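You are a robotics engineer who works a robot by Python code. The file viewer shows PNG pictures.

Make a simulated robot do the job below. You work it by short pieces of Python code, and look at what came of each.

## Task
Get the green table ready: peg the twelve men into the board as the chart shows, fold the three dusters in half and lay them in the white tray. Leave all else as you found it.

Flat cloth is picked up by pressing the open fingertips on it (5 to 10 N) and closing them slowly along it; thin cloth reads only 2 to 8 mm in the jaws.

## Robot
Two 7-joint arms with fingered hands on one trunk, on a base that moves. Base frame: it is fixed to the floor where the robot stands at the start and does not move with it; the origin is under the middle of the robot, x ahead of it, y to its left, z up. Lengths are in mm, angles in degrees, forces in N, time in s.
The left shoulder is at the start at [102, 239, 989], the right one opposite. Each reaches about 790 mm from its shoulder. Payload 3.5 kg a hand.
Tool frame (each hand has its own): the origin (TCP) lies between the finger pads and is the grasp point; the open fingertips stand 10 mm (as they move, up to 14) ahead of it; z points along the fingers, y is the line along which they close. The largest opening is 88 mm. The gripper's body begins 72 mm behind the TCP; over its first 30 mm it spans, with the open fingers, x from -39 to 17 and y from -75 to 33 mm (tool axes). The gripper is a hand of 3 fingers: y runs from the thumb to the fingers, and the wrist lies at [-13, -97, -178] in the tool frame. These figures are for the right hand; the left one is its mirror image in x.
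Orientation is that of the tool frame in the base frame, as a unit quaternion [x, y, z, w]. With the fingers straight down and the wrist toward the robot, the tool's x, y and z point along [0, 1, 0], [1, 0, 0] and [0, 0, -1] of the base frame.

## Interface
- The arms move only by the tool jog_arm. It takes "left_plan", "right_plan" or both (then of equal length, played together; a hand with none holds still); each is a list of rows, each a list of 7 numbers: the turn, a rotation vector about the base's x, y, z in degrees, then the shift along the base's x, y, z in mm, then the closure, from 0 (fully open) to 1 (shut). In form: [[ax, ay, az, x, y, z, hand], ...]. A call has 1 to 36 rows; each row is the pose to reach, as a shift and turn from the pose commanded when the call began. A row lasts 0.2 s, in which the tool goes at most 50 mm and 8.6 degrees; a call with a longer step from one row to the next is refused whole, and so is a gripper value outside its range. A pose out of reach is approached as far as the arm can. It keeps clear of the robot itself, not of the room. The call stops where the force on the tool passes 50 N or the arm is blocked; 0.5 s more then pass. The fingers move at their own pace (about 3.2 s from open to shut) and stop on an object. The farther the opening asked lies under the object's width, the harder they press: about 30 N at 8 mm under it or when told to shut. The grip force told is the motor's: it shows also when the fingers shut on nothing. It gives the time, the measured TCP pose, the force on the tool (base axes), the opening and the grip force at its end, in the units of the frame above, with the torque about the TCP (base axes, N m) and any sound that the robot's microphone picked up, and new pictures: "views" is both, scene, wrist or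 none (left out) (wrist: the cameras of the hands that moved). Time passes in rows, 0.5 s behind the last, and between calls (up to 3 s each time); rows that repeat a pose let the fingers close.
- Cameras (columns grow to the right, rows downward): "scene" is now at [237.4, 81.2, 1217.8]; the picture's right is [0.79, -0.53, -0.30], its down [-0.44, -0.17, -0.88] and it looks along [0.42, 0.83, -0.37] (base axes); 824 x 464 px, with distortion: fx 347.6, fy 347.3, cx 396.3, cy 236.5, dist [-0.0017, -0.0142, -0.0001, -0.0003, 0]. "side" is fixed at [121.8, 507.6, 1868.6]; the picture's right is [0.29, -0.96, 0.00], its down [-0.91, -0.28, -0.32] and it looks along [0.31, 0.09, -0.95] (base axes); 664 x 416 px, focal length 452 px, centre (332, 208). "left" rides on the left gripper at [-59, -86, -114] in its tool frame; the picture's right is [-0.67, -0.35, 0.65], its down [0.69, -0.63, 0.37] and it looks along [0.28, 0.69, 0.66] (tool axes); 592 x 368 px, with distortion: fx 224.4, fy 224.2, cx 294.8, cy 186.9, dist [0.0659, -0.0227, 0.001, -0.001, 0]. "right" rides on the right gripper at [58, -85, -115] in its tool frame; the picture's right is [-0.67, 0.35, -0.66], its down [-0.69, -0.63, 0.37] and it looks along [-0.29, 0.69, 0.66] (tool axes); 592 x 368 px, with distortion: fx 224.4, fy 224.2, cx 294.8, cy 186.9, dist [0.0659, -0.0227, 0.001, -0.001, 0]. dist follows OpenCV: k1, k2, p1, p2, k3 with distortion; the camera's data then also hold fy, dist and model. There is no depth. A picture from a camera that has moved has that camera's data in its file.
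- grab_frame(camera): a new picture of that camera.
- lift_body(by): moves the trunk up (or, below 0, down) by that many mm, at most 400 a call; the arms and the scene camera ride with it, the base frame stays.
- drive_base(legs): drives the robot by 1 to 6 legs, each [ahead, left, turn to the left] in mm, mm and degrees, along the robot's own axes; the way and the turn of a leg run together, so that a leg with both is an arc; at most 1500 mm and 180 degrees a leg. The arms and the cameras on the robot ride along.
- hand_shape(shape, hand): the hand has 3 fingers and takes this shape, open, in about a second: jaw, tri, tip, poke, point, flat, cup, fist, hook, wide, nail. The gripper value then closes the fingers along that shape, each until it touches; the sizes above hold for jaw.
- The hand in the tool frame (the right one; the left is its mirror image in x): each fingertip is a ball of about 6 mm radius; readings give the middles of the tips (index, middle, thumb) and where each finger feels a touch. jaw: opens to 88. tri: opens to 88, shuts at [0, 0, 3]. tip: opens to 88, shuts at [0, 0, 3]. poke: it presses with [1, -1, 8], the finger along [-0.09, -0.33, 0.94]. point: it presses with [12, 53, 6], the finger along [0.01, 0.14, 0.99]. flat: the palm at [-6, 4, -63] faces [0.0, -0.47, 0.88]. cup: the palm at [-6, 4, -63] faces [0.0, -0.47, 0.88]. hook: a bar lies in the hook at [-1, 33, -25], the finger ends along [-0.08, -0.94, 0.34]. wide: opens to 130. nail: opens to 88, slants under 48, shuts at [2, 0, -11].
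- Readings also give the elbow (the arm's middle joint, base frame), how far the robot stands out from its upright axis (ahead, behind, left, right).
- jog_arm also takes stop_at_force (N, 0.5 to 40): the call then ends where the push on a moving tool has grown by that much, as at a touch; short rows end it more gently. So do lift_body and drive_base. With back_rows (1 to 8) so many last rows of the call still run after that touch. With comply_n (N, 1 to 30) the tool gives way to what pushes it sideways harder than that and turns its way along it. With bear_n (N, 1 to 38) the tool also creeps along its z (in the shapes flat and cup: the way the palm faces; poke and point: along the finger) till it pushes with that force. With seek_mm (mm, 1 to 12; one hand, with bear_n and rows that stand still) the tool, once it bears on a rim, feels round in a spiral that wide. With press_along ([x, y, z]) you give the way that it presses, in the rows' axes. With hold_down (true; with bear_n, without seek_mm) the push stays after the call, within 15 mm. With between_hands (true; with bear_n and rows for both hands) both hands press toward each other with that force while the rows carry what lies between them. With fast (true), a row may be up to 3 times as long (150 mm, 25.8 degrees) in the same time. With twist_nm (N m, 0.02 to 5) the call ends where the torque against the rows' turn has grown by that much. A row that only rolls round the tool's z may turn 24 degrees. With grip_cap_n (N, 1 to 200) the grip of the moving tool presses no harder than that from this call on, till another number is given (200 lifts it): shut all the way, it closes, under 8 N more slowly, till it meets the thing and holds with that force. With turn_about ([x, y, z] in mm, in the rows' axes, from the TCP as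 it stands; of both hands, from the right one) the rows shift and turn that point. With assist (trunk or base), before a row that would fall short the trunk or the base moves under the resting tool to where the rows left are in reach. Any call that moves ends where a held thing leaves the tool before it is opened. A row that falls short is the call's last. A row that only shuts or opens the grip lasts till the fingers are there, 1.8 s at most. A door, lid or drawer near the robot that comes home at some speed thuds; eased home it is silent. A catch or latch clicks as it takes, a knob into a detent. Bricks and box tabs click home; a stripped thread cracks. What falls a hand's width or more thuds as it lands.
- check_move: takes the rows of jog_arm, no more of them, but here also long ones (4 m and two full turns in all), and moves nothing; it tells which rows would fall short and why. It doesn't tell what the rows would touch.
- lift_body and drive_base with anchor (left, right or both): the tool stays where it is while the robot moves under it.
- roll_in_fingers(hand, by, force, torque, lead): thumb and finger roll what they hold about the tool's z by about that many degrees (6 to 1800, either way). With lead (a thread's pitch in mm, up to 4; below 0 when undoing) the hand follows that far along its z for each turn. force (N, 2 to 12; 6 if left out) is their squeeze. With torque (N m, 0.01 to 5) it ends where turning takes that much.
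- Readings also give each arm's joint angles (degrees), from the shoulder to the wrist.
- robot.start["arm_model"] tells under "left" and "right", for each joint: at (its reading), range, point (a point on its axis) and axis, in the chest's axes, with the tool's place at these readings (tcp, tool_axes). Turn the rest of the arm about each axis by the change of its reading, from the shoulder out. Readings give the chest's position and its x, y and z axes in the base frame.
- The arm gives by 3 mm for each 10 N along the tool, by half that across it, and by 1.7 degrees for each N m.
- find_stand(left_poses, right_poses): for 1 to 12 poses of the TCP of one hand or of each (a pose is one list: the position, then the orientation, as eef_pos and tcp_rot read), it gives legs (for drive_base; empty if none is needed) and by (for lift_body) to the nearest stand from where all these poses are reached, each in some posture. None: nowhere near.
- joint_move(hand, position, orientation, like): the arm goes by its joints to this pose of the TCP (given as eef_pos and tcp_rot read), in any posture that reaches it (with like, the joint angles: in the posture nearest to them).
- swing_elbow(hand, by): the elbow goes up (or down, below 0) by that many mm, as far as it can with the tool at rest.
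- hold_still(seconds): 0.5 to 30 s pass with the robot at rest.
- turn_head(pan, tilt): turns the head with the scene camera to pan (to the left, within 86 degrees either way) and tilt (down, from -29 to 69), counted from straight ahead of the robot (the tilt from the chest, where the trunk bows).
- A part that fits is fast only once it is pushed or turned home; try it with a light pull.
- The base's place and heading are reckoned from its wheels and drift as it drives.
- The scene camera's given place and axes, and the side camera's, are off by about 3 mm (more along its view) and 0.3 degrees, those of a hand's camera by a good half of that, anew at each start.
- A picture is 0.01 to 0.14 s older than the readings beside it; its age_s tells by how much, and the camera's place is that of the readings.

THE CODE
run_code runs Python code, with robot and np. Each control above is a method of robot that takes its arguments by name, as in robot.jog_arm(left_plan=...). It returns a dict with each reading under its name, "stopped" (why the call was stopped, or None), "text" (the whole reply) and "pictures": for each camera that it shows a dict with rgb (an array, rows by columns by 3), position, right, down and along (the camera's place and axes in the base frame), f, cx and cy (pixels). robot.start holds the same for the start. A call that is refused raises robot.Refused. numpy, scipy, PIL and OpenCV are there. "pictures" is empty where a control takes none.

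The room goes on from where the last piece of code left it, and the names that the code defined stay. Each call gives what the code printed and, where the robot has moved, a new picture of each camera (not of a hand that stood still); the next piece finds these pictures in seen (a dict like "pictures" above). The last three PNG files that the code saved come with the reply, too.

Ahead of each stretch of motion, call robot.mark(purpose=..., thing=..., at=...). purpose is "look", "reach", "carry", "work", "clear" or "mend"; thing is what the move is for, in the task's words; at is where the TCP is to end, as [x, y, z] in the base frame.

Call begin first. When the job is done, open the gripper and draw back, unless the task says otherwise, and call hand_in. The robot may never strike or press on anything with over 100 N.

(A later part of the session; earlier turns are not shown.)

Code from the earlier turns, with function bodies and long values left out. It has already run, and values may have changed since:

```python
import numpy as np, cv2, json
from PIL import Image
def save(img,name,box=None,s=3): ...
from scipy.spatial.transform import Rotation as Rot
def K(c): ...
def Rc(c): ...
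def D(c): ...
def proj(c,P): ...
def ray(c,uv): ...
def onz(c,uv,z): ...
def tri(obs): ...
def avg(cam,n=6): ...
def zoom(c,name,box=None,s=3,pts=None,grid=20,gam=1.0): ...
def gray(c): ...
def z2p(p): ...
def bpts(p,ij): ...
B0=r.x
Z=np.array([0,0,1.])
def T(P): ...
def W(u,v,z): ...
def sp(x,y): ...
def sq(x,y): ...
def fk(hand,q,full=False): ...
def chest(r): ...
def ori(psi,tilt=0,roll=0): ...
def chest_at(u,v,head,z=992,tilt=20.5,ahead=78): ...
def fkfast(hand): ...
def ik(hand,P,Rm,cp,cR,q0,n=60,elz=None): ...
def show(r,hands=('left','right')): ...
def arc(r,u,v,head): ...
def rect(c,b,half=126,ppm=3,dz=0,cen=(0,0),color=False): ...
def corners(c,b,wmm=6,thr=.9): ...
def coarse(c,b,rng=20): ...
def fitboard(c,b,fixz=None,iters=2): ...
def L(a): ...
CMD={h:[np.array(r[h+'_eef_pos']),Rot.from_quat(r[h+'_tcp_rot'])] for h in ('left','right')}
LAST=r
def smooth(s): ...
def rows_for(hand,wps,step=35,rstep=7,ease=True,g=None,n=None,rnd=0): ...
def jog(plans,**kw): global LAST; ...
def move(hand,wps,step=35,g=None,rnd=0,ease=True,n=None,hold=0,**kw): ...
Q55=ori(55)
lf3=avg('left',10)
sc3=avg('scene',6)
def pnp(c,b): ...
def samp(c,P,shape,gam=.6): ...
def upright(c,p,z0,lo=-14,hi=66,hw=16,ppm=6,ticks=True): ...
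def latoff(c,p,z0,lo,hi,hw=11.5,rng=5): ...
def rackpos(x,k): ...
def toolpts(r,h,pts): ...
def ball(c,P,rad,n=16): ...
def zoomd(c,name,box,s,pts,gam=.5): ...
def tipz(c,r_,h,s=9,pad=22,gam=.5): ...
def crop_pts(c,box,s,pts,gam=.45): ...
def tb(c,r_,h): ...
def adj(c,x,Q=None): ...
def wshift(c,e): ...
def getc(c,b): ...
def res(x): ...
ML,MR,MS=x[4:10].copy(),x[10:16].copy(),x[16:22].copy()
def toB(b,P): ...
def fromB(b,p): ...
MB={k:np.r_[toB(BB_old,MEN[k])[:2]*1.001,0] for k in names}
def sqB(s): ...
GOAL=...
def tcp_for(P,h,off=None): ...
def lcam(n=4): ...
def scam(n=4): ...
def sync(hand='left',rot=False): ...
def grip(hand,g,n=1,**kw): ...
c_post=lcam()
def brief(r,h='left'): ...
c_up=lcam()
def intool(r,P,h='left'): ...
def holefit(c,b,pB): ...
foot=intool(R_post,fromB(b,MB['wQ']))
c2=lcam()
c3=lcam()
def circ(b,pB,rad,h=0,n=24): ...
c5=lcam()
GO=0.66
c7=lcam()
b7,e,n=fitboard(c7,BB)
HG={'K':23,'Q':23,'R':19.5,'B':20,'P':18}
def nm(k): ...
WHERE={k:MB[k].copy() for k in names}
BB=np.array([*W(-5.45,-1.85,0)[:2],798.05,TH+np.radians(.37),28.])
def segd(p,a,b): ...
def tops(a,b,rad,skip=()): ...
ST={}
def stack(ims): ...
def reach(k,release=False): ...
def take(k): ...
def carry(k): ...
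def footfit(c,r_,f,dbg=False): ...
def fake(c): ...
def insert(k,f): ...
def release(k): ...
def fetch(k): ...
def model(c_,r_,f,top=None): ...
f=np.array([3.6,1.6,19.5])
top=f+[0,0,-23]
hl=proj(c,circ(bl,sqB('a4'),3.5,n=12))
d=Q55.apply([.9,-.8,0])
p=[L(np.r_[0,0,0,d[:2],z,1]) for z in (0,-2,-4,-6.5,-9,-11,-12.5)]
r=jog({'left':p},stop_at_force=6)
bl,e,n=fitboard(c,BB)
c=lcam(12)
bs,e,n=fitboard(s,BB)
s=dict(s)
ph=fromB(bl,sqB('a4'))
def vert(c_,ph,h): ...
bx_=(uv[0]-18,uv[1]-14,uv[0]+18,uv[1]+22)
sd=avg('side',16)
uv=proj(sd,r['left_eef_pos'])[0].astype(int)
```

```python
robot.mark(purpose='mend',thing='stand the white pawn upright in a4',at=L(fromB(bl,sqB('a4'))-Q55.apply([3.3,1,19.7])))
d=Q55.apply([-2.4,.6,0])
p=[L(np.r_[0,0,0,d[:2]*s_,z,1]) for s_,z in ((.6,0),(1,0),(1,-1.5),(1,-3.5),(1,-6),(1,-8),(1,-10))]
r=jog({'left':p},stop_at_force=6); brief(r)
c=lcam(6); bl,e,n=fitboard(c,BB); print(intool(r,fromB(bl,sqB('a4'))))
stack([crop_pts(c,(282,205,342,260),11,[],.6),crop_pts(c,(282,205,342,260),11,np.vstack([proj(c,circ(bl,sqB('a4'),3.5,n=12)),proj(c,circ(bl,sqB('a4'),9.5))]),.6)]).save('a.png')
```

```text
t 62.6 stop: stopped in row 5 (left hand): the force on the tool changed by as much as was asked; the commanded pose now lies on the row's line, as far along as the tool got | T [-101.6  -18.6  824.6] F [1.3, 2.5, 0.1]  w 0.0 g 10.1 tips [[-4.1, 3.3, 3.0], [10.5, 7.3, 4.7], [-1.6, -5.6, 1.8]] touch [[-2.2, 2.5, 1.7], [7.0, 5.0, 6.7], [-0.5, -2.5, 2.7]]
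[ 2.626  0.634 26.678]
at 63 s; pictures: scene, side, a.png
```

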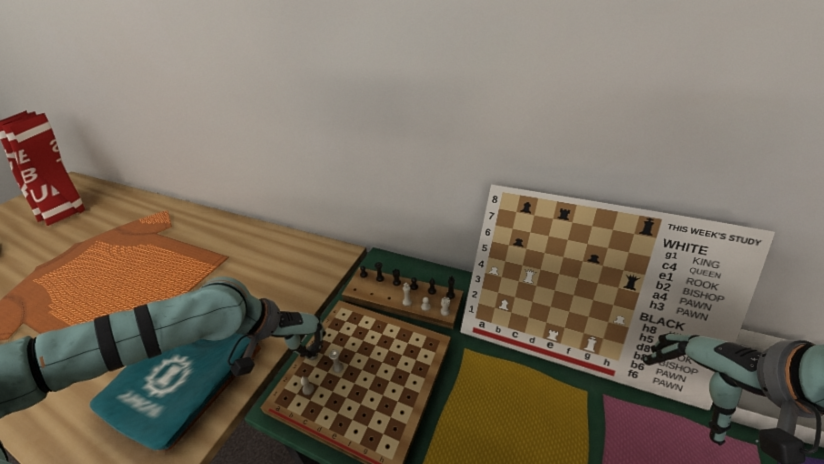

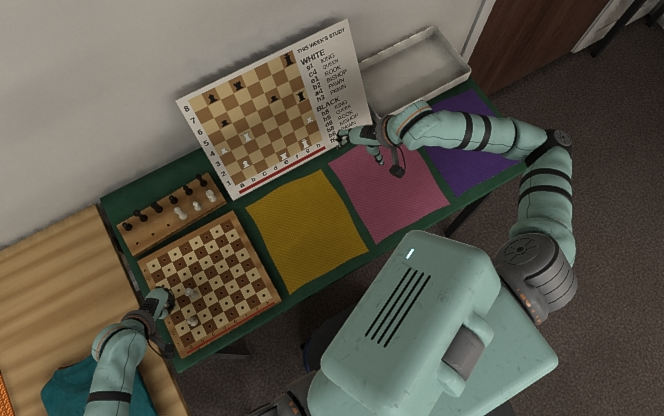

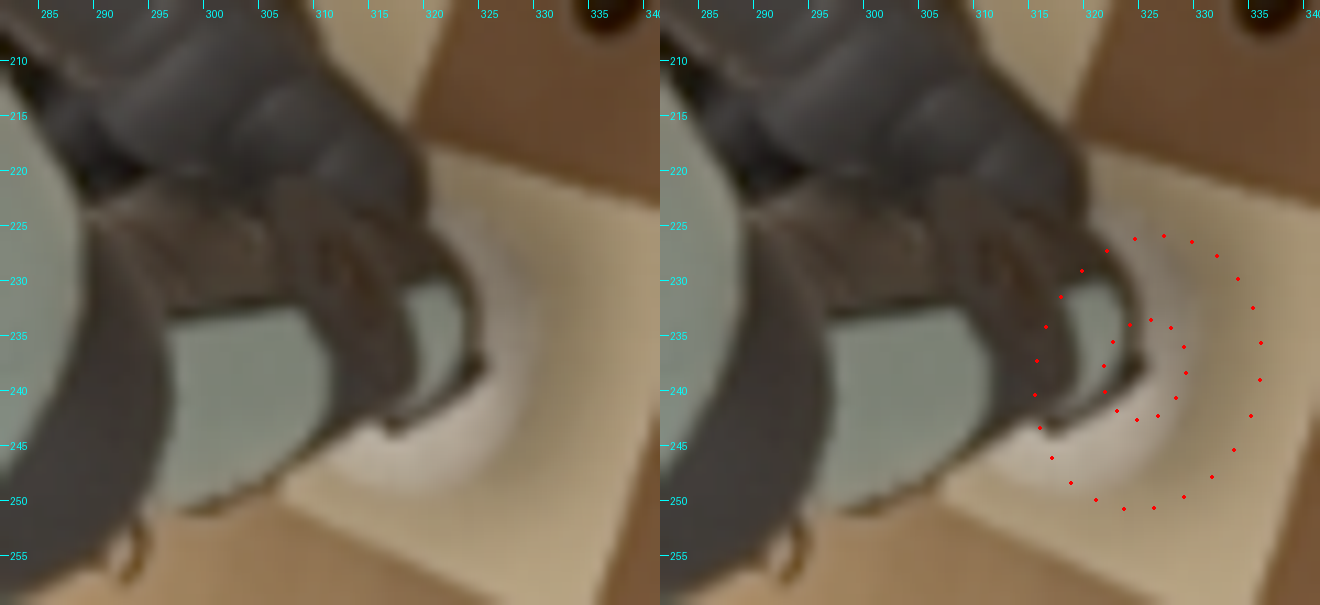

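```python
s=scam(16); c=lcam(16); bs,e,n=fitboard(s,BB); s=dict(s); s['position']=s['position']+(bl[:3]-bs[:3])
ph=fromB(bl,sqB('a4'))
uv=proj(s,r['left_eef_pos'])[0].astype(int); bx_=(uv[0]-18,uv[1]-14,uv[0]+18,uv[1]+22)
stack([crop_pts(s,bx_,18,[],.45),crop_pts(s,bx_,18,vert(s,ph,7),.45)]).save('b.png')
stack([crop_pts(c,(278,200,342,260),10,[],.3),crop_pts(c,(278,200,342,260),10,vert(c,ph,7),.4)]).save('a.png')
print(r['left_moment'],r['left_tcp_rot'])
```

```text
[0.24, 0.21, 0.08] [0.629, 0.778, 0.005, 0.001]
at 63 s; pictures: b.png, a.png
```

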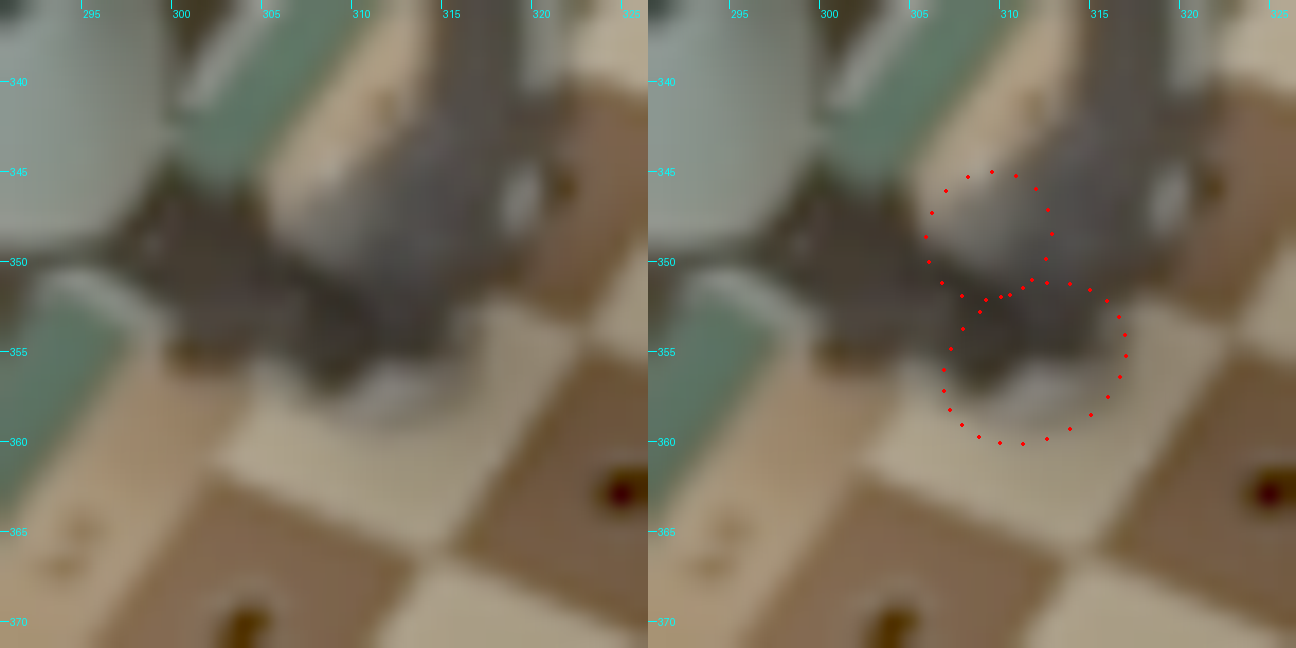

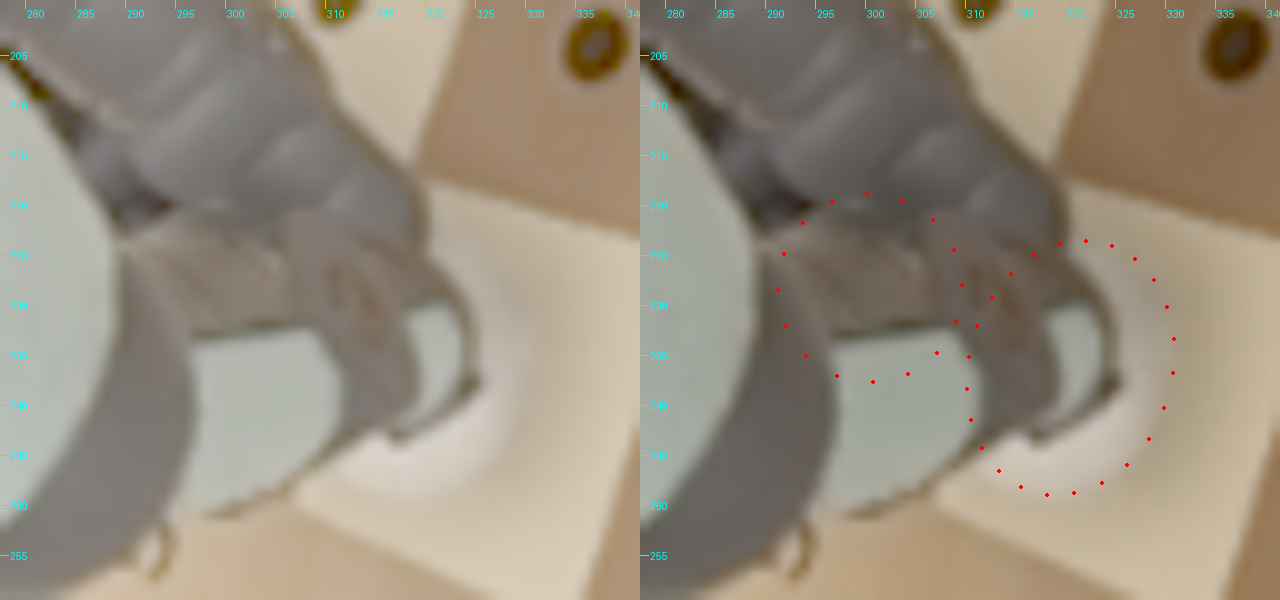

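```python
r=jog({'left':[[0,0,0,0,0,0,1]]*3},bear_n=9,seek_mm=1.5); brief(r); print(r['text'][:300]); print(r['text'][-500:])
c=lcam(6); bl,e,n=fitboard(c,BB); print(intool(r,fromB(bl,sqB('a4'))))
stack([crop_pts(c,(282,205,342,260),11,[],.6),crop_pts(c,(282,205,342,260),11,np.vstack([proj(c,circ(bl,sqB('a4'),3.5,n=12)),proj(c,circ(bl,sqB('a4'),9.5))]),.6)]).save('a.png')
```

```text
t 80.1 stop: None | T [-100.1  -17.4  819.7] F [-1.2, 3.5, 11.4] [1.86, 1.93, 6.36] w 0.0 g 10.6 tips [[-5.0, 1.8, 1.4], [8.7, 6.1, 4.1], [-3.4, -5.5, 0.7]] touch [None, [5.9, 4.0, 9.3], [-1.8, -3.1, 2.9]]
time: 80.1
left_eef_pos: [124.2, 898.5, 819.7]
left_tcp_rot: [0.629, 0.778, 0.003, 0.002]
left_contact_force: [-1.2, 3.5, 11.4]
left_mean force: [1.86, 1.93, 6.36]
left_moment: [0.19, 0.12, 0.02]
left_grip_width: 0.0
left_grasp_force: 10.6
left_shape: jaw
left_fingertips: [[-5.0, 1.8, 1.4], [8.7, 6.
angles: [46.0, 58.7, -31.1, 125.3, 86.2, -90.6, 54.2]
right_elbow: [620.0, 216.0, 1053.0]
left joints allow a turn about the tool's z of: [240.0, -170.0]
the left tool went since the first touch: [1.4, 0.2, -0.4]
trunk travel left (down, up): [-236.0, 218.0]
robot x, y, heading: [121.6, 359.9, 47.1]
stands out: [520.0, 260.0, 600.0, 530.0]
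chest position: [127.9, 366.0, 1159.8]
chest axes: [[0.6779, 0.7239, -0.1284], [-0.73, 0.6835, -0.0003], [0.0876, 0.094, 0.9917]]
head pan, tilt: [25.0, 32.0]
[ 2.792 -1.69  21.746]
at 80 s; pictures: scene, left, side, a.png
```

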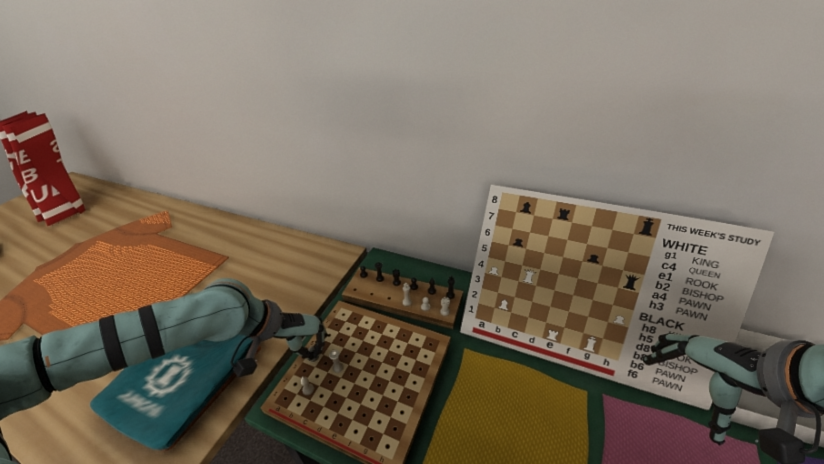

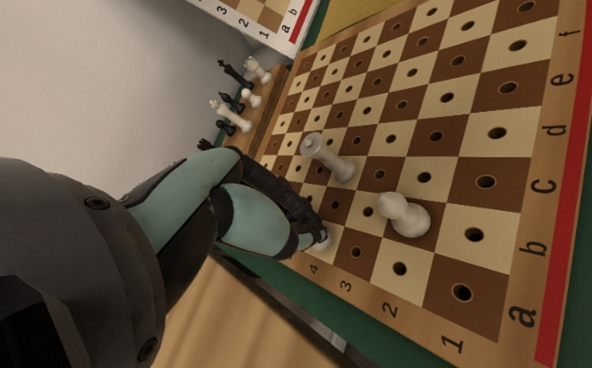

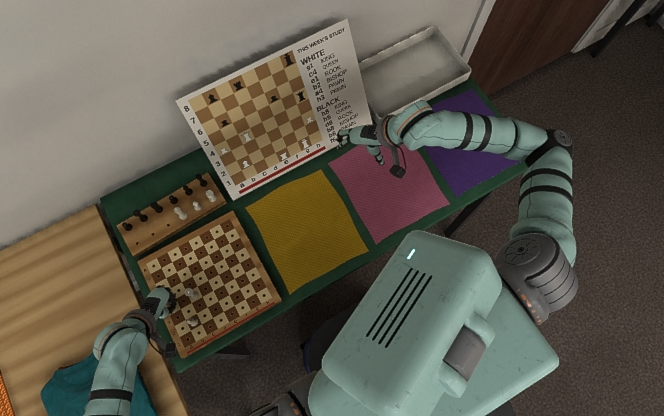

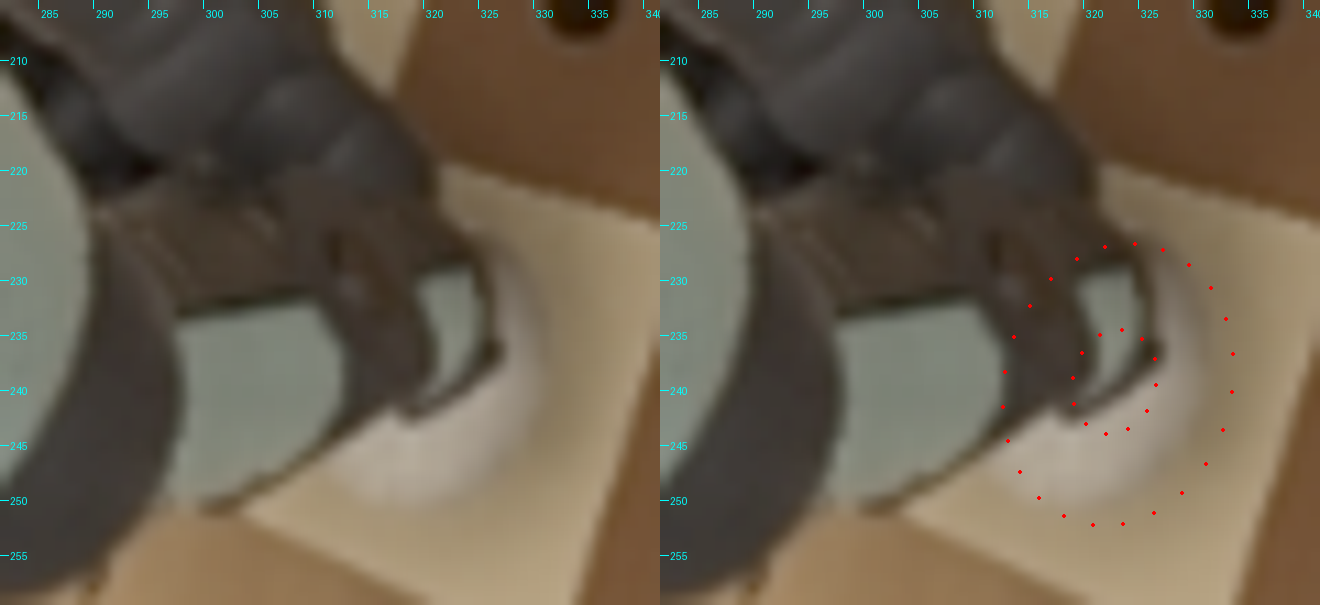

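```python
robot.mark(purpose='clear',thing='white pawn',at=L(np.array(LAST['left_eef_pos'])+Z))
r=jog({'left':[[0,0,0,0,0,3,1],[0,0,0,0,0,5,GO],[0,0,0,0,0,5,GO]]}); brief(r)
c=lcam(6); bl,e,n=fitboard(c,BB); print(intool(r,fromB(bl,sqB('a4')))); ph=fromB(bl,sqB('a4'))
stack([crop_pts(c,(282,205,342,260),11,[],.6),crop_pts(c,(282,205,342,260),11,vert(c,ph,0),.6)]).save('a.png')
```

```text
t 81.2 stop: None | T [-99.7 -18.6 821.5] F [0.6, -1.2, 2.3]  w 8.8 g 0.0 tips [[-5.0, 7.0, 3.1], [8.9, 11.9, 3.9], [-3.7, -11.9, 3.9]] touch None
[ 3.99  -0.798 23.454]
at 81 s; pictures: scene, left, side, a.png
```

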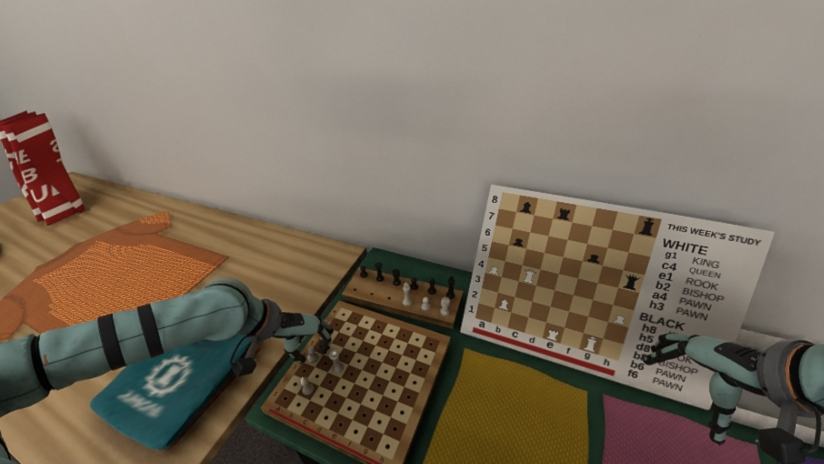

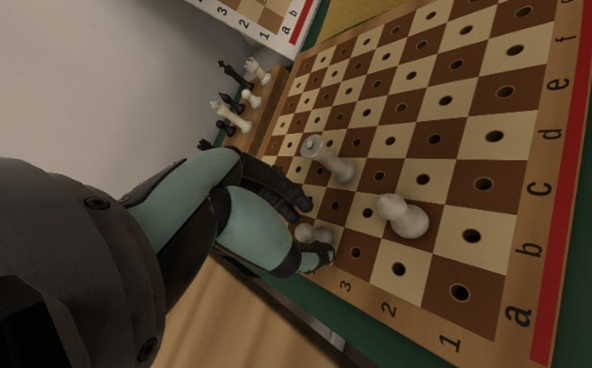

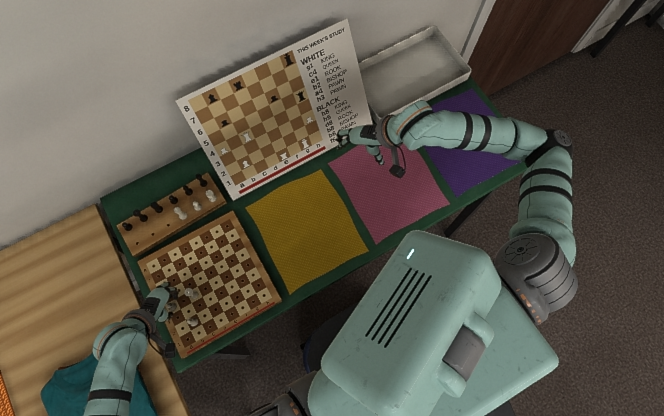

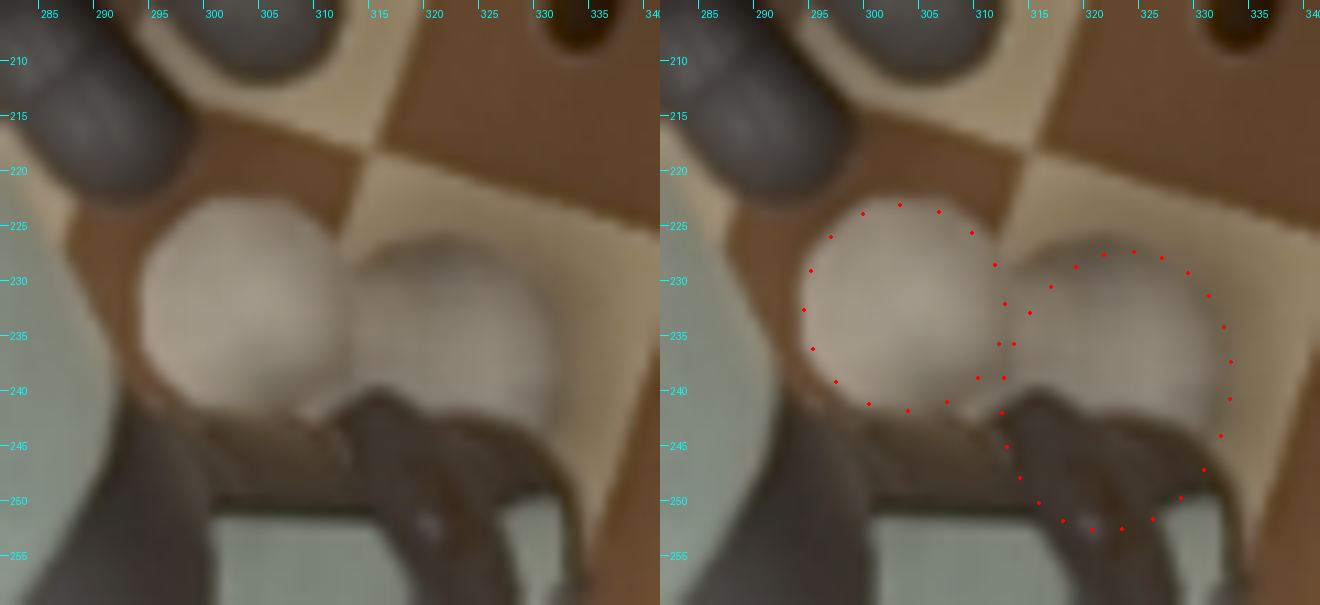

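```python
WHERE['wP1']=sqB('a4'); HG['P']=26.5
def footfit(c,r_,f,col='w'):
    cam=intool(r_,c['position']); f=np.array(f,float); a0=np.arctan2(cam[1]-f[1],cam[0]-f[0])
    ang=a0+np.radians(np.arange(-80,61,5)); rad=np.arange(6.0,13.1,.1)
    A,Rr=np.meshgrid(ang,rad,indexing='ij'); P=toolpts(r_,'left',np.c_[f[0]+(Rr*np.cos(A)).ravel(),f[1]+(Rr*np.sin(A)).ravel(),np.full(A.size,f[2])])
    uv=proj(c,P).astype(np.float32); im=cv2.remap(c['rgb'].astype(np.float32),uv[:,0].reshape(A.shape),uv[:,1].reshape(A.shape),cv2.INTER_CUBIC)
    im=np.maximum(im,0); l=np.log(im+6)
    ft=(l[...,0]-l[...,2]) if col=='w' else np.sqrt(im[...,0]+4)
    g=np.maximum(np.gradient(cv2.GaussianBlur(ft,(13,1),3),axis=1),0)
    xs=np.arange(-3,3.01,.1); dx,dy=[a.ravel() for a in np.meshgrid(xs,xs)]
    rr=9.5+dx[:,None]*np.cos(ang)+dy[:,None]*np.sin(ang); ix=np.clip(((rr-6)/.1+.5).astype(int),0,len(rad)-1)
    s=(g[np.arange(len(ang))[None,:],ix]**.8).mean(1); k=s.argmax()
    return f+[dx[k],dy[k],0],None
R_h=None
def fake(c_):
    Q=Rot.from_matrix(Rc(c_).T@Rc(c_ref)@Rot.from_quat(r_ref['left_tcp_rot']).as_matrix())
    return {'left_eef_pos':c_['position']-Q.apply(intool(r_ref,c_ref['position'])),'left_tcp_rot':Q.as_quat()}
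c_ref,r_ref=c,r
for nm_,c_,f_ in [('Q post',c_post,foot),('Q up',c_up,foot),('Q in',c2,[2.6,.5,22.1]),('Q in',c3,[2.6,.5,21.1]),('Q in',c5,[2.3,.3,21.5]),('P post',ST['c_post'],ST['foot']),('P hov',ST['c_hov'],[2.6,.6,19.7])]:
    print(nm_,np.round(f_,1),footfit(c_,fake(c_),f_)[0].round(1))
```

```text
Q post [ 1.6  1.  22.6] [ 2.1  0.8 22.6]
Q up [ 1.6  1.  22.6] [ 2.   0.6 22.6]
Q in [ 2.6  0.5 22.1] [ 4.3  1.7 22.1]
Q in [ 2.6  0.5 21.1] [ 4.1  1.3 21.1]
Q in [ 2.3  0.3 21.5] [ 4.1  1.5 21.5]
P post [ 2.6  0.6 20.9] [ 3.   1.6 20.9]
P hov [ 2.6  0.6 19.7] [ 2.1  0.7 19.7]
at 81 s; pictures: none, as the robot has not moved
```

```python
def hgt(c_,uv,p):
    P,e=None,None
    d=ray(c_,uv)[0]; o=c_['position']; t=((p[:2]-o[:2])@d[:2])/(d[:2]@d[:2]); X=o+t*d
    return round(X[2]-p[2],1),round(float(np.cross(d[:2]/np.linalg.norm(d[:2]),X[:2]-p[:2])),1)
cl=lcam(10); bl,e,n=fitboard(cl,BB)
l3=adj(lf3,ML); b3_,_,_=fitboard(l3,BB)
cp_=ST['c_pre']; bp_,_,_=fitboard(cp_,BB)
ims=[upright(cl,fromB(bl,sqB('c4')),bl[2]),upright(c7,fromB(b7,sqB('c4')),b7[2]),upright(cl,fromB(bl,sqB('b2')),bl[2],hi=66),upright(l3,fromB(b3_,MB['wB']),b3_[2]),upright(cl,fromB(bl,sqB('a4')),bl[2]),upright(cp_,fromB(bp_,MB['wP1']),bp_[2])]
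s=scam(10); bs,e,n=fitboard(s,BB); s3=adj(sc3,MS); bs3,_,_=fitboard(s3,BB)
ims2=[upright(s,fromB(bs,sqB('c4')),bs[2]),upright(s3,fromB(bs3,MB['wQ']),bs3[2]),upright(s,fromB(bs,sqB('b2')),bs[2]),upright(s3,fromB(bs3,MB['wB']),bs3[2]),upright(s,fromB(bs,sqB('a4')),bs[2]),upright(s3,fromB(bs3,MB['wP1']),bs3[2])]
Image.fromarray(np.vstack([np.hstack(ims),np.hstack(ims2)])).save('a.png')
```

```text
at 81 s; pictures: a.png
```

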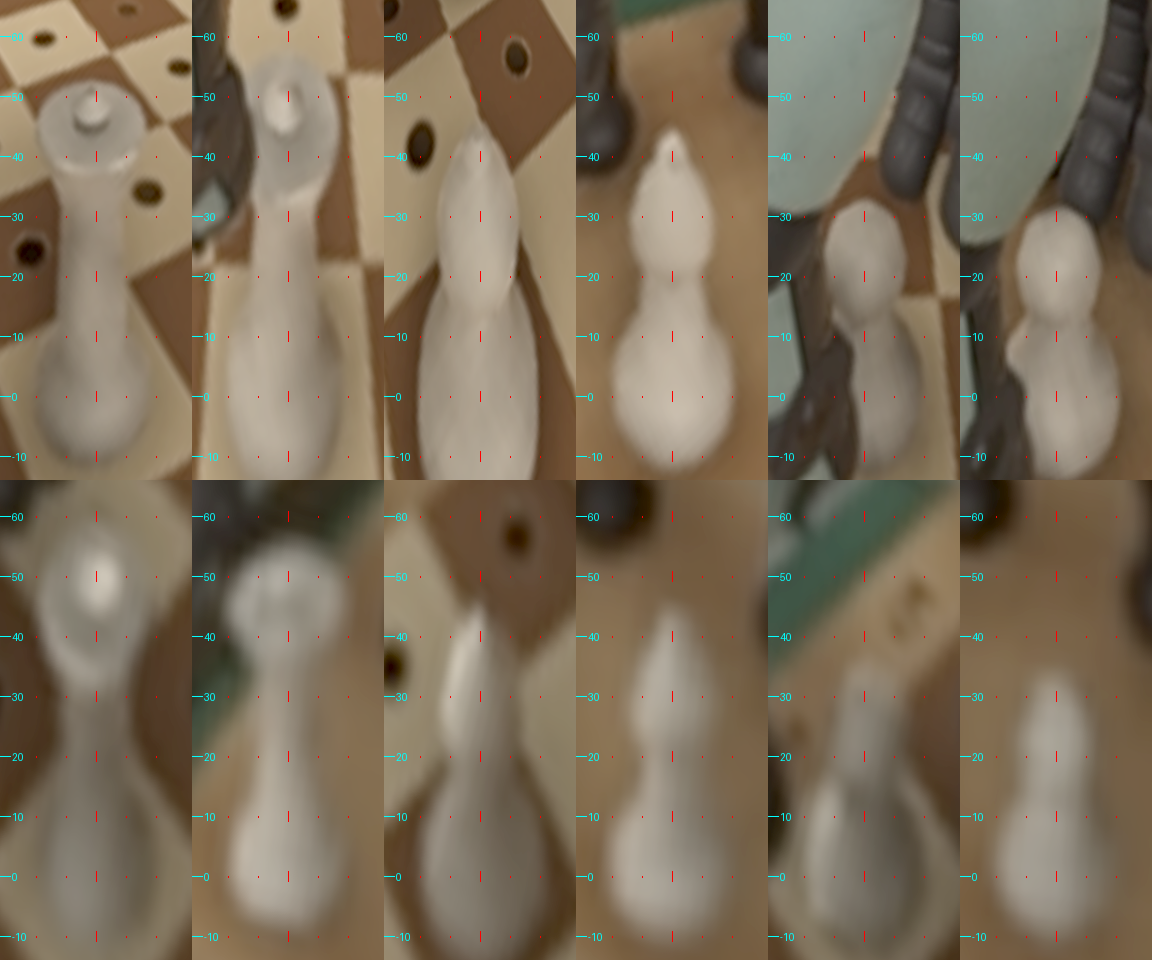

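```python
OFF=np.array([2.1,.3,0])
def take(k):
    r=grip('left',1.0,1,grip_cap_n=8); brief(r)
    c=lcam(3); b,e,n=fitboard(c,BB); f=intool(r,fromB(b,MB[k])); ST.update(c_post=c,foot=f,b=b)
    return r.get('left_touch') is not None and r['left_grip_width']<14
def fetch(k):
    f=reach(k)
    if np.linalg.norm(f[:2]-OFF[:2])>2.0: print('OFF CENTRE'); return
    if not take(k): print('NO GRIP'); return
    fp=footfit(ST['c_post'],LAST,ST['foot'],k[0])[0]
    carry(k)
    fh=footfit(ST['c_hov'],LAST,ST['f2'],k[0])[0]; ST.update(fp=fp,fh=fh); print('  foot: rack geometry',ST['foot'].round(1),'rim in rack',fp.round(1),'rim now',fh.round(1))
fetch('wK')
```

```text
t 84.9 stop: None | T [ 10.9 174.2 821.2] F [-1.0, -0.6, 3.1]  w 30.3 g 0.1 tips [[-5.1, 20.0, 3.5], [9.3, 20.6, 3.3], [0.2, -21.8, 2.1]] touch None
  man in tool [ 3.2 -0.6 23.1] board [ -5.3  -2.4 798.1] 4 lat 3.3
t 86.8 stop: None | T [ 10.2 174.5 821.8] F [-0.4, -2.3, 3.5] [-0.69, -1.14, 3.38] w 3.4 g 5.3 tips [[-5.7, 0.9, 3.2], [10.7, 6.5, 2.8], [0.3, -10.0, 2.0]] touch [[-0.7, 0.0, 3.7], [7.1, 3.6, 2.8], [2.1, -6.2, 3.0]]
t 90.8 stop: None | T [ 66.4 -96.8 850.8] F [1.3, -1.0, 0.4]  w 0.3 g 5.7 tips [[-5.5, -2.7, 2.1], [9.2, 6.7, 3.8], [1.2, -9.4, 3.7]] touch [None, [8.3, 4.3, 4.8], [0.8, -6.3, 3.1]]
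  hole in tool [-0.2 -3.1 53.1] foot [ 2.3  0.  23.9] board [ -6.   -2.2 797.7] 21
  foot: rack geometry [ 2.5 -0.3 23.9] rim in rack [ 3.9  1.  23.9] rim now [-0.3  1.  23.9]
at 91 s; pictures: scene, left, side, a.png, b.png
```

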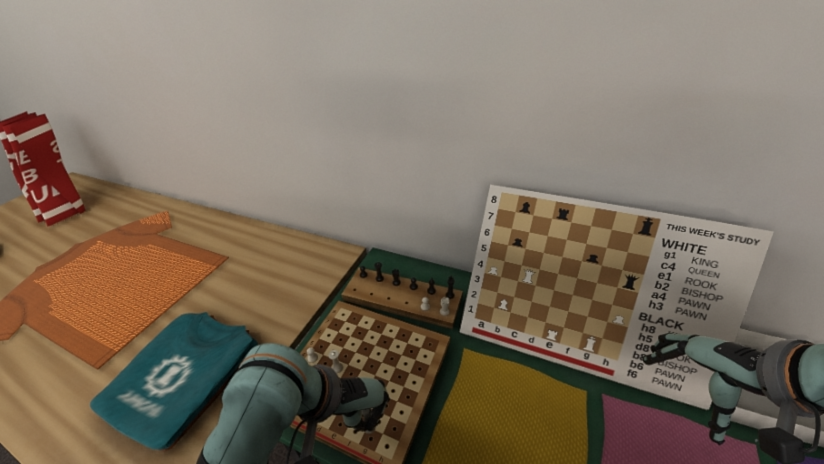

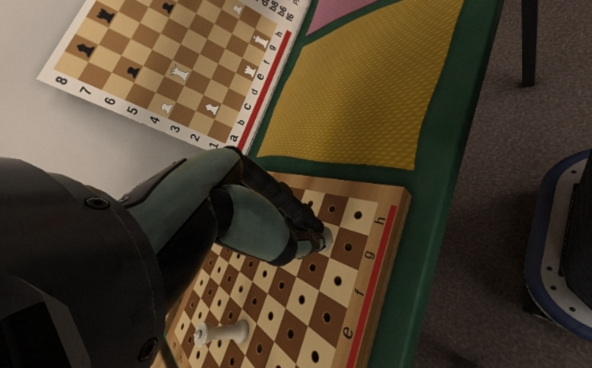

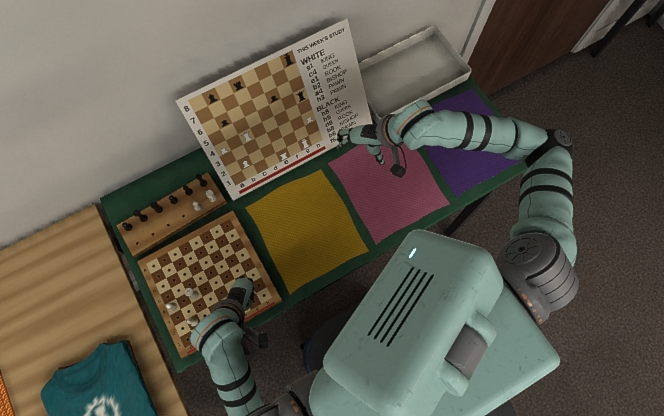

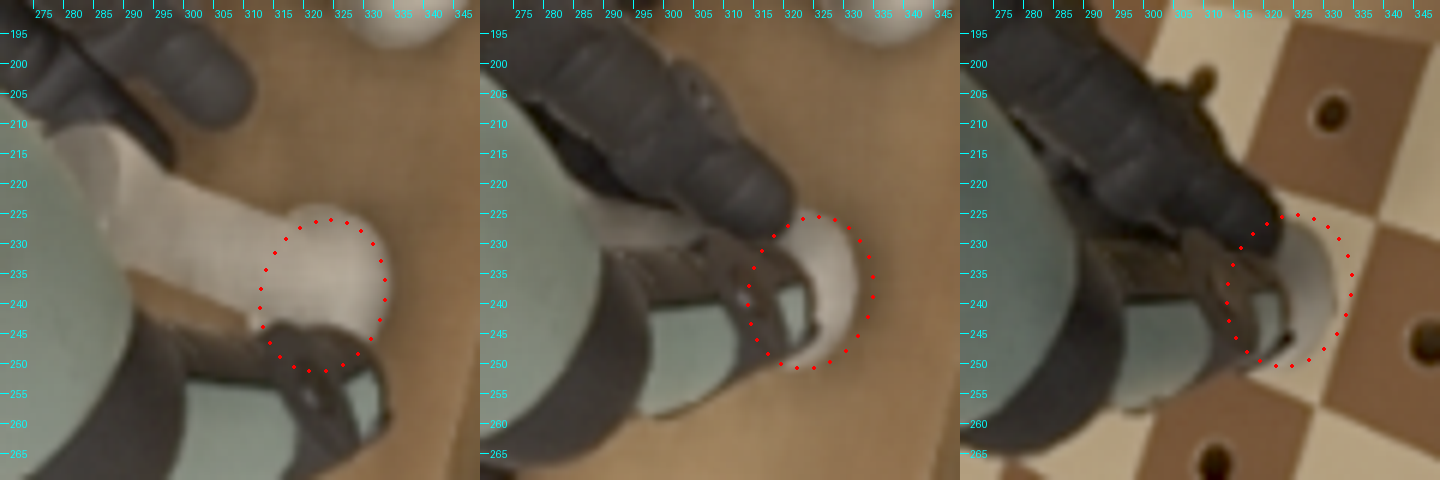

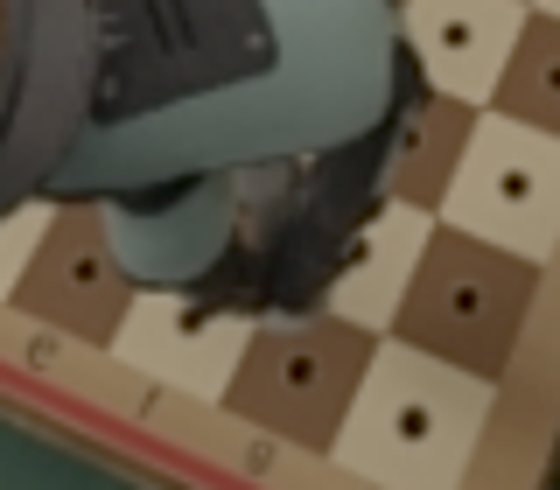

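```python
r=LAST; print(r['text'])
print('rot err',np.degrees((Rot.from_quat(r['left_tcp_rot'])*Q55.inv()).as_rotvec()),'cmd',T(CMD['left'][0]))
print(robot.check_move(left_plan=[[0,0,0,0,0,-18,1]])['text'])
for a in (-10,-20,10): print(a,robot.check_move(left_plan=[[0,0,a,0,0,-18,1]])['text'])
```

```text
time: 90.8
left_eef_pos: [192.6, 727.1, 850.8]
left_tcp_rot: [0.627, 0.779, -0.002, 0.0]
left_contact_force: [1.3, -1.0, 0.4]
left_moment: [0.32, 0.2, -0.1]
left_grip_width: 0.3
left_grasp_force: 5.7
left_shape: jaw
left_fingertips: [[-5.5, -2.7, 2.1], [9.2, 6.7, 3.8], [1.2, -9.4, 3.7]]
left_touch: [-, [8.3, 4.3, 4.8], [0.8, -6.3, 3.1]]
left_joint angles: [-4.4, 13.6, 0.1, 144.1, 70.6, -118.0, 24.0]
left_elbow: [-96.0, 582.0, 864.0]
left hand out of reach, approached as far as the arm can: row 16 (row 16: joint 4 at its end (1 is at the shoulder); short by 4.0 mm and 0.0 degrees)
right_eef_pos: [553.4, 580.1, 959.7]
right_tcp_rot: [0.066, 0.998, -0.001, 0.0]
right_contact_force: [-1.3, -1.4, -0.8]
right_moment: [0.26, 0.05, -0.18]
right_grip_width: 88.1
right_grasp_force: 0.0
right_shape: jaw
right_fingertips: [[4.8, 49.8, 1.8], [-8.1, 50.2, 3.5], [-0.2, -50.6, 1.2]]
right_joint angles: [46.0, 58.6, -31.1, 125.2, 86.2, -90.6, 54.1]
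right_elbow: [620.0, 216.0, 1053.0]
left joints allow a turn about the tool's z of: [280.0, 0.0]
trunk travel left (down, up): [-236.0, 218.0]
robot x, y, heading: [121.6, 359.9, 47.1]
stands out: [520.0, 260.0, 370.0, 540.0]
chest position: [128.8, 365.5, 1159.9]
chest axes: [[0.6777, 0.724, -0.1287], [-0.73, 0.6834, 0.0005], [0.0883, 0.0936, 0.9917]]
head pan, tilt: [25.0, 32.0]
rot err [-0.178  0.144  0.097] cmd [[  67.067 -100.735  838.919]]
every row is in reach
left fingertips at the last pose, as now bent (base frame): [[191.0, 722.0, 830.0], [197.0, 738.0, 828.0], [183.0, 726.0, 829.0]]
-10 every row is in reach
left fingertips at the last pose, as now bent (base frame): [[190.0, 722.0, 830.0], [199.0, 737.0, 828.0], [183.0, 728.0, 829.0]]
-20 every row is in reach
left fingertips at the last pose, as now bent (base frame): [[189.0, 723.0, 830.0], [201.0, 736.0, 828.0], [183.0, 730.0, 829.0]]
10 every row is in reach
left fingertips at the last pose, as now bent (base frame): [[192.0, 722.0, 830.0], [196.0, 739.0, 828.0], [183.0, 725.0, 829.0]]
at 91 s; pictures: scene, side
```

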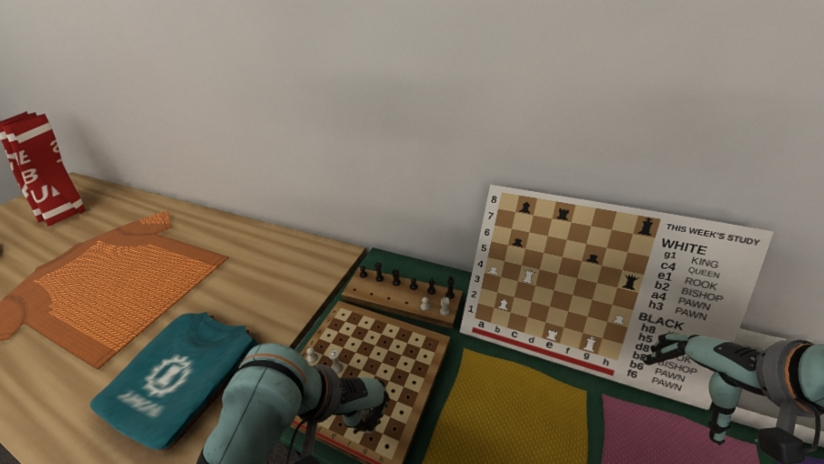

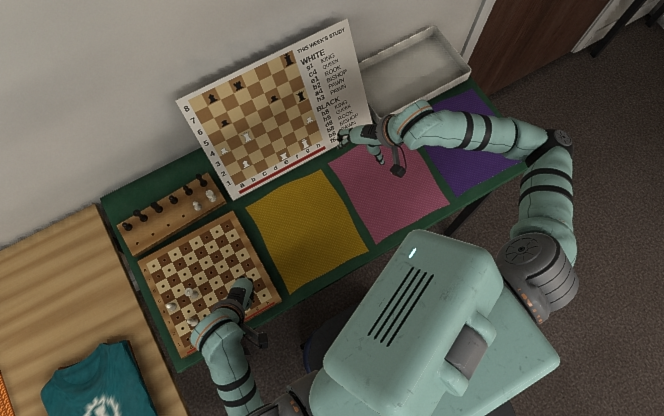

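```python
c=lcam(16); s=scam(16); sd=avg('side',16); bl,e,n=fitboard(c,BB); bs,e2,n2=fitboard(s,BB); print(T(bl[:3]),n,T(bs[:3]),n2)
s=dict(s); s['position']=s['position']+(bl[:3]-bs[:3])
def ring(r_,cen,rad,ax=(0,0,1),n=20):
    ax=np.array(ax,float); ax/=np.linalg.norm(ax); a=np.cross(ax,[0,1,0]); a/=np.linalg.norm(a); b=np.cross(ax,a); t=np.linspace(0,2*np.pi,n,endpoint=False)
    return toolpts(r_,'left',np.array(cen)+rad*(np.cos(t)[:,None]*a+np.sin(t)[:,None]*b))
def kmodel(c_,f,ax):
    ax=np.array(ax,float); ax/=np.linalg.norm(ax); f=np.array(f,float)
    return proj(c_,np.vstack([ring(r,f,9.5,ax),ring(r,f-45*ax,7.5,ax),toolpts(r,'left',[f-58*ax,f-52*ax]),ring(r,f+11*ax,3,ax,8)]))
f=[4.2,0,23.9]; ax=[0,0,1]
uv=proj(s,r['left_eef_pos'])[0].astype(int); bx_=(uv[0]-22,uv[1]-26,uv[0]+22,uv[1]+22)
stack([crop_pts(s,bx_,15,[],.35),crop_pts(s,bx_,15,kmodel(s,f,ax),.35)]).save('b.png')
stack([crop_pts(c,(262,195,342,265),8,[],.35),crop_pts(c,(262,195,342,265),8,kmodel(c,f,ax),.35)]).save('a.png')
bd,_,_=fitboard(sd,B0); sd=dict(sd); sd['position']=sd['position']+(bl[:3]-bd[:3])
uv=proj(sd,r['left_eef_pos'])[0].astype(int); bx_=(uv[0]-20,uv[1]-20,uv[0]+20,uv[1]+20)
stack([crop_pts(sd,bx_,15,[],.45),crop_pts(sd,bx_,15,kmodel(sd,f,ax),.45)]).save('c.png')
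print(intool(r,s['position']),intool(r,sd['position']))
```

```text
[[ -5.968  -2.197 797.702]] 21 [[ -6.166  -2.266 797.583]] 30
[-234.665  -58.58  -528.692] [ -197.319  -124.659 -1016.12 ]
at 91 s; pictures: b.png, a.png, c.png
```

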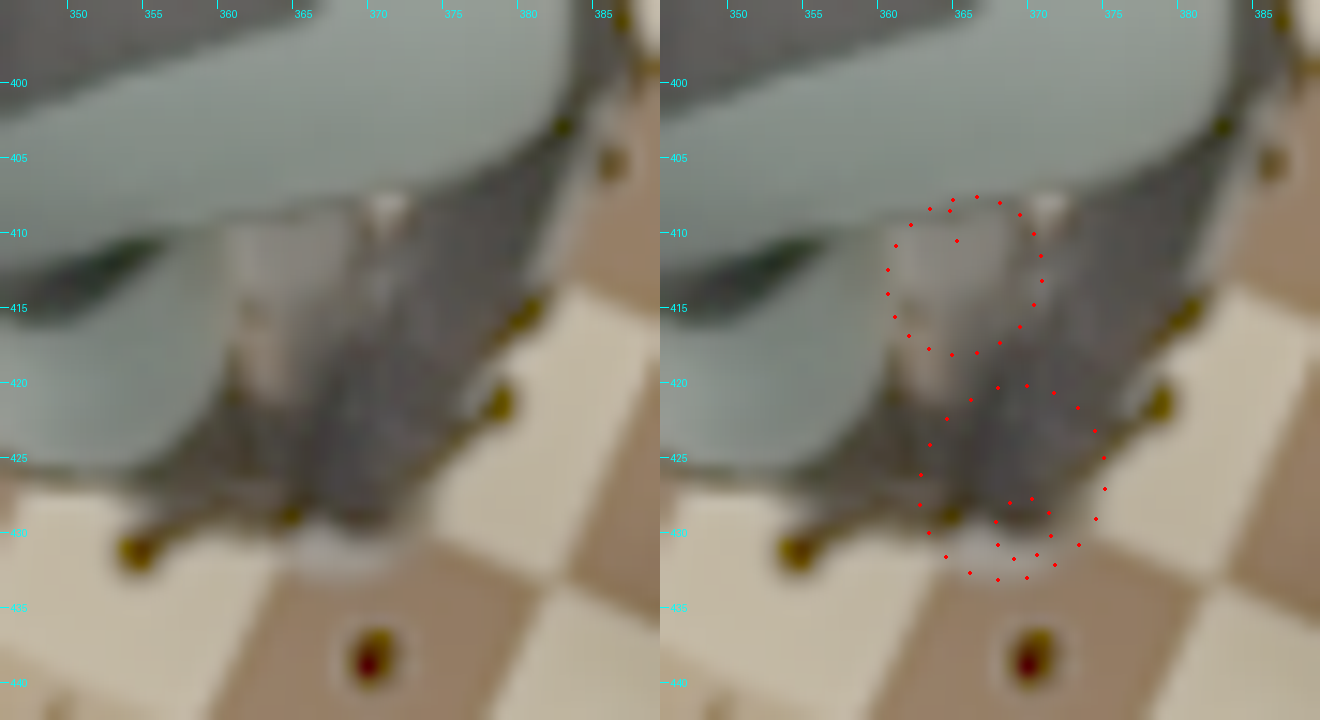

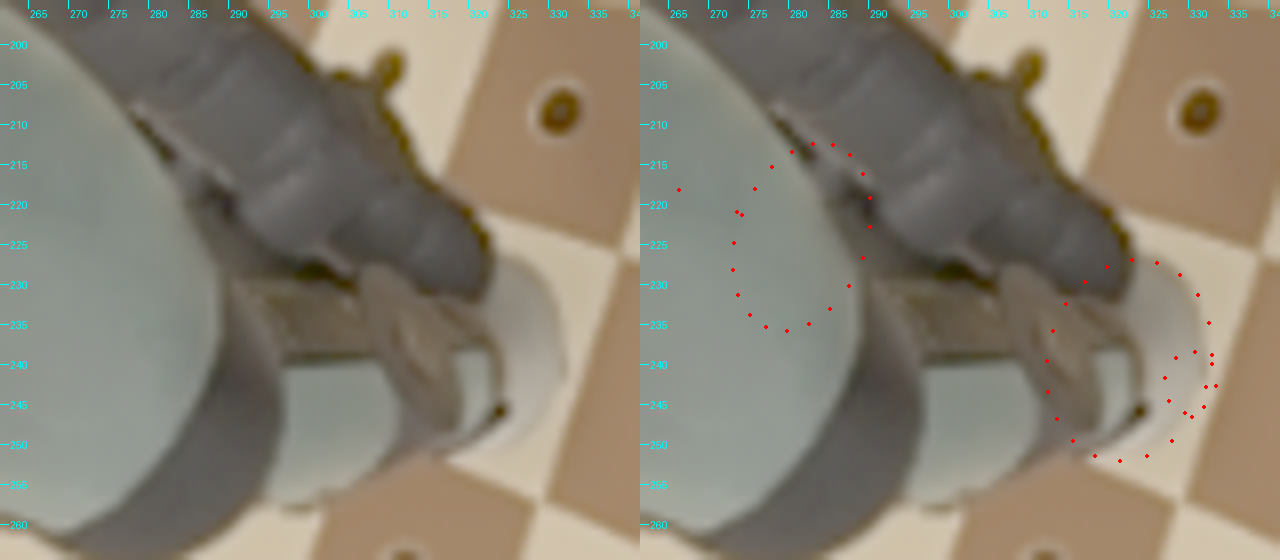

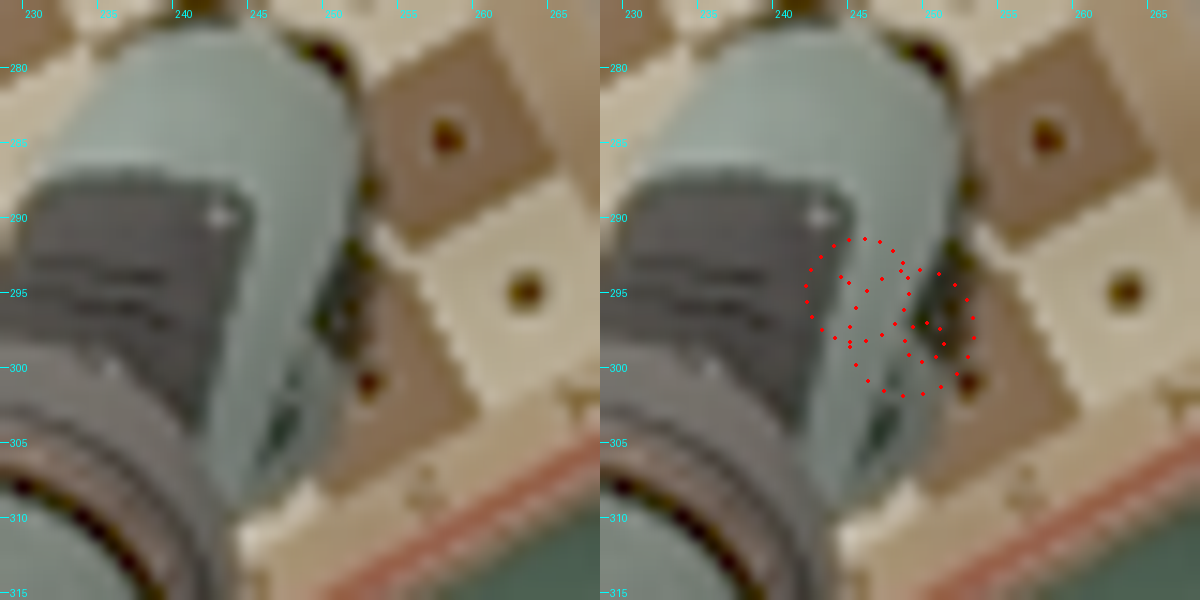

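```python
def hover(k,f,gap,b):
    sync(); hole=fromB(b,sqB(GOAL[k])); t=hole-Q55.apply(f)+gap*Z
    p=rows_for('left',[(t,Q55)],step=8,g=1.); print(robot.check_move(left_plan=p)['text'][:150])
    r=jog({'left':p}); brief(r); print([l for l in r['text'].split('\n') if 'reach' in l or 'left_joint' in l or 'left_elbow' in l])
    look(k,f)
def look(k,f):
    r=LAST; c=lcam(8); b,e,n=fitboard(c,BB); ST.update(c_hov=c,b_hov=b); h=intool(r,fromB(b,sqB(GOAL[k]))); print('hole',h.round(1),n)
    f=np.array(f,float); bx_=(305,215,350,260)
    stack([crop_pts(c,bx_,13,[],.45),crop_pts(c,bx_,13,proj(c,np.vstack([ring(r,f,9.5),ring(r,f+[0,0,11],3,n=10)])),.45)]).save('a.png')
fk_=np.array([4.1,1.0,23.9]); hover('wK',fk_,13.5,bl)
```

```text
every row is in reach
left fingertips at the last pose, as now bent (base frame): [[187.0, 717.0, 832.0], [194.0, 733.0, 830.0], [179.0, 721.0, 831.0]
t 92.4 stop: None | T [  67.4 -102.3  834.3] F [0.6, -0.3, 1.5]  w 0.0 g 5.7 tips [[-4.7, -1.5, 2.9], [9.2, 6.7, 3.8], [0.0, -9.7, 3.1]] touch [None, [8.0, 3.8, 3.9], [1.1, -5.9, 3.1]]
['left_joint angles: [-7.6, 12.4, -1.0, 142.9, 66.1, -112.8, 18.5]', 'left_elbow: [-103.0, 564.0, 865.0]']
hole [ 3.7  1.  36.6] 16
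at 92 s; pictures: scene, left, side, a.png
```

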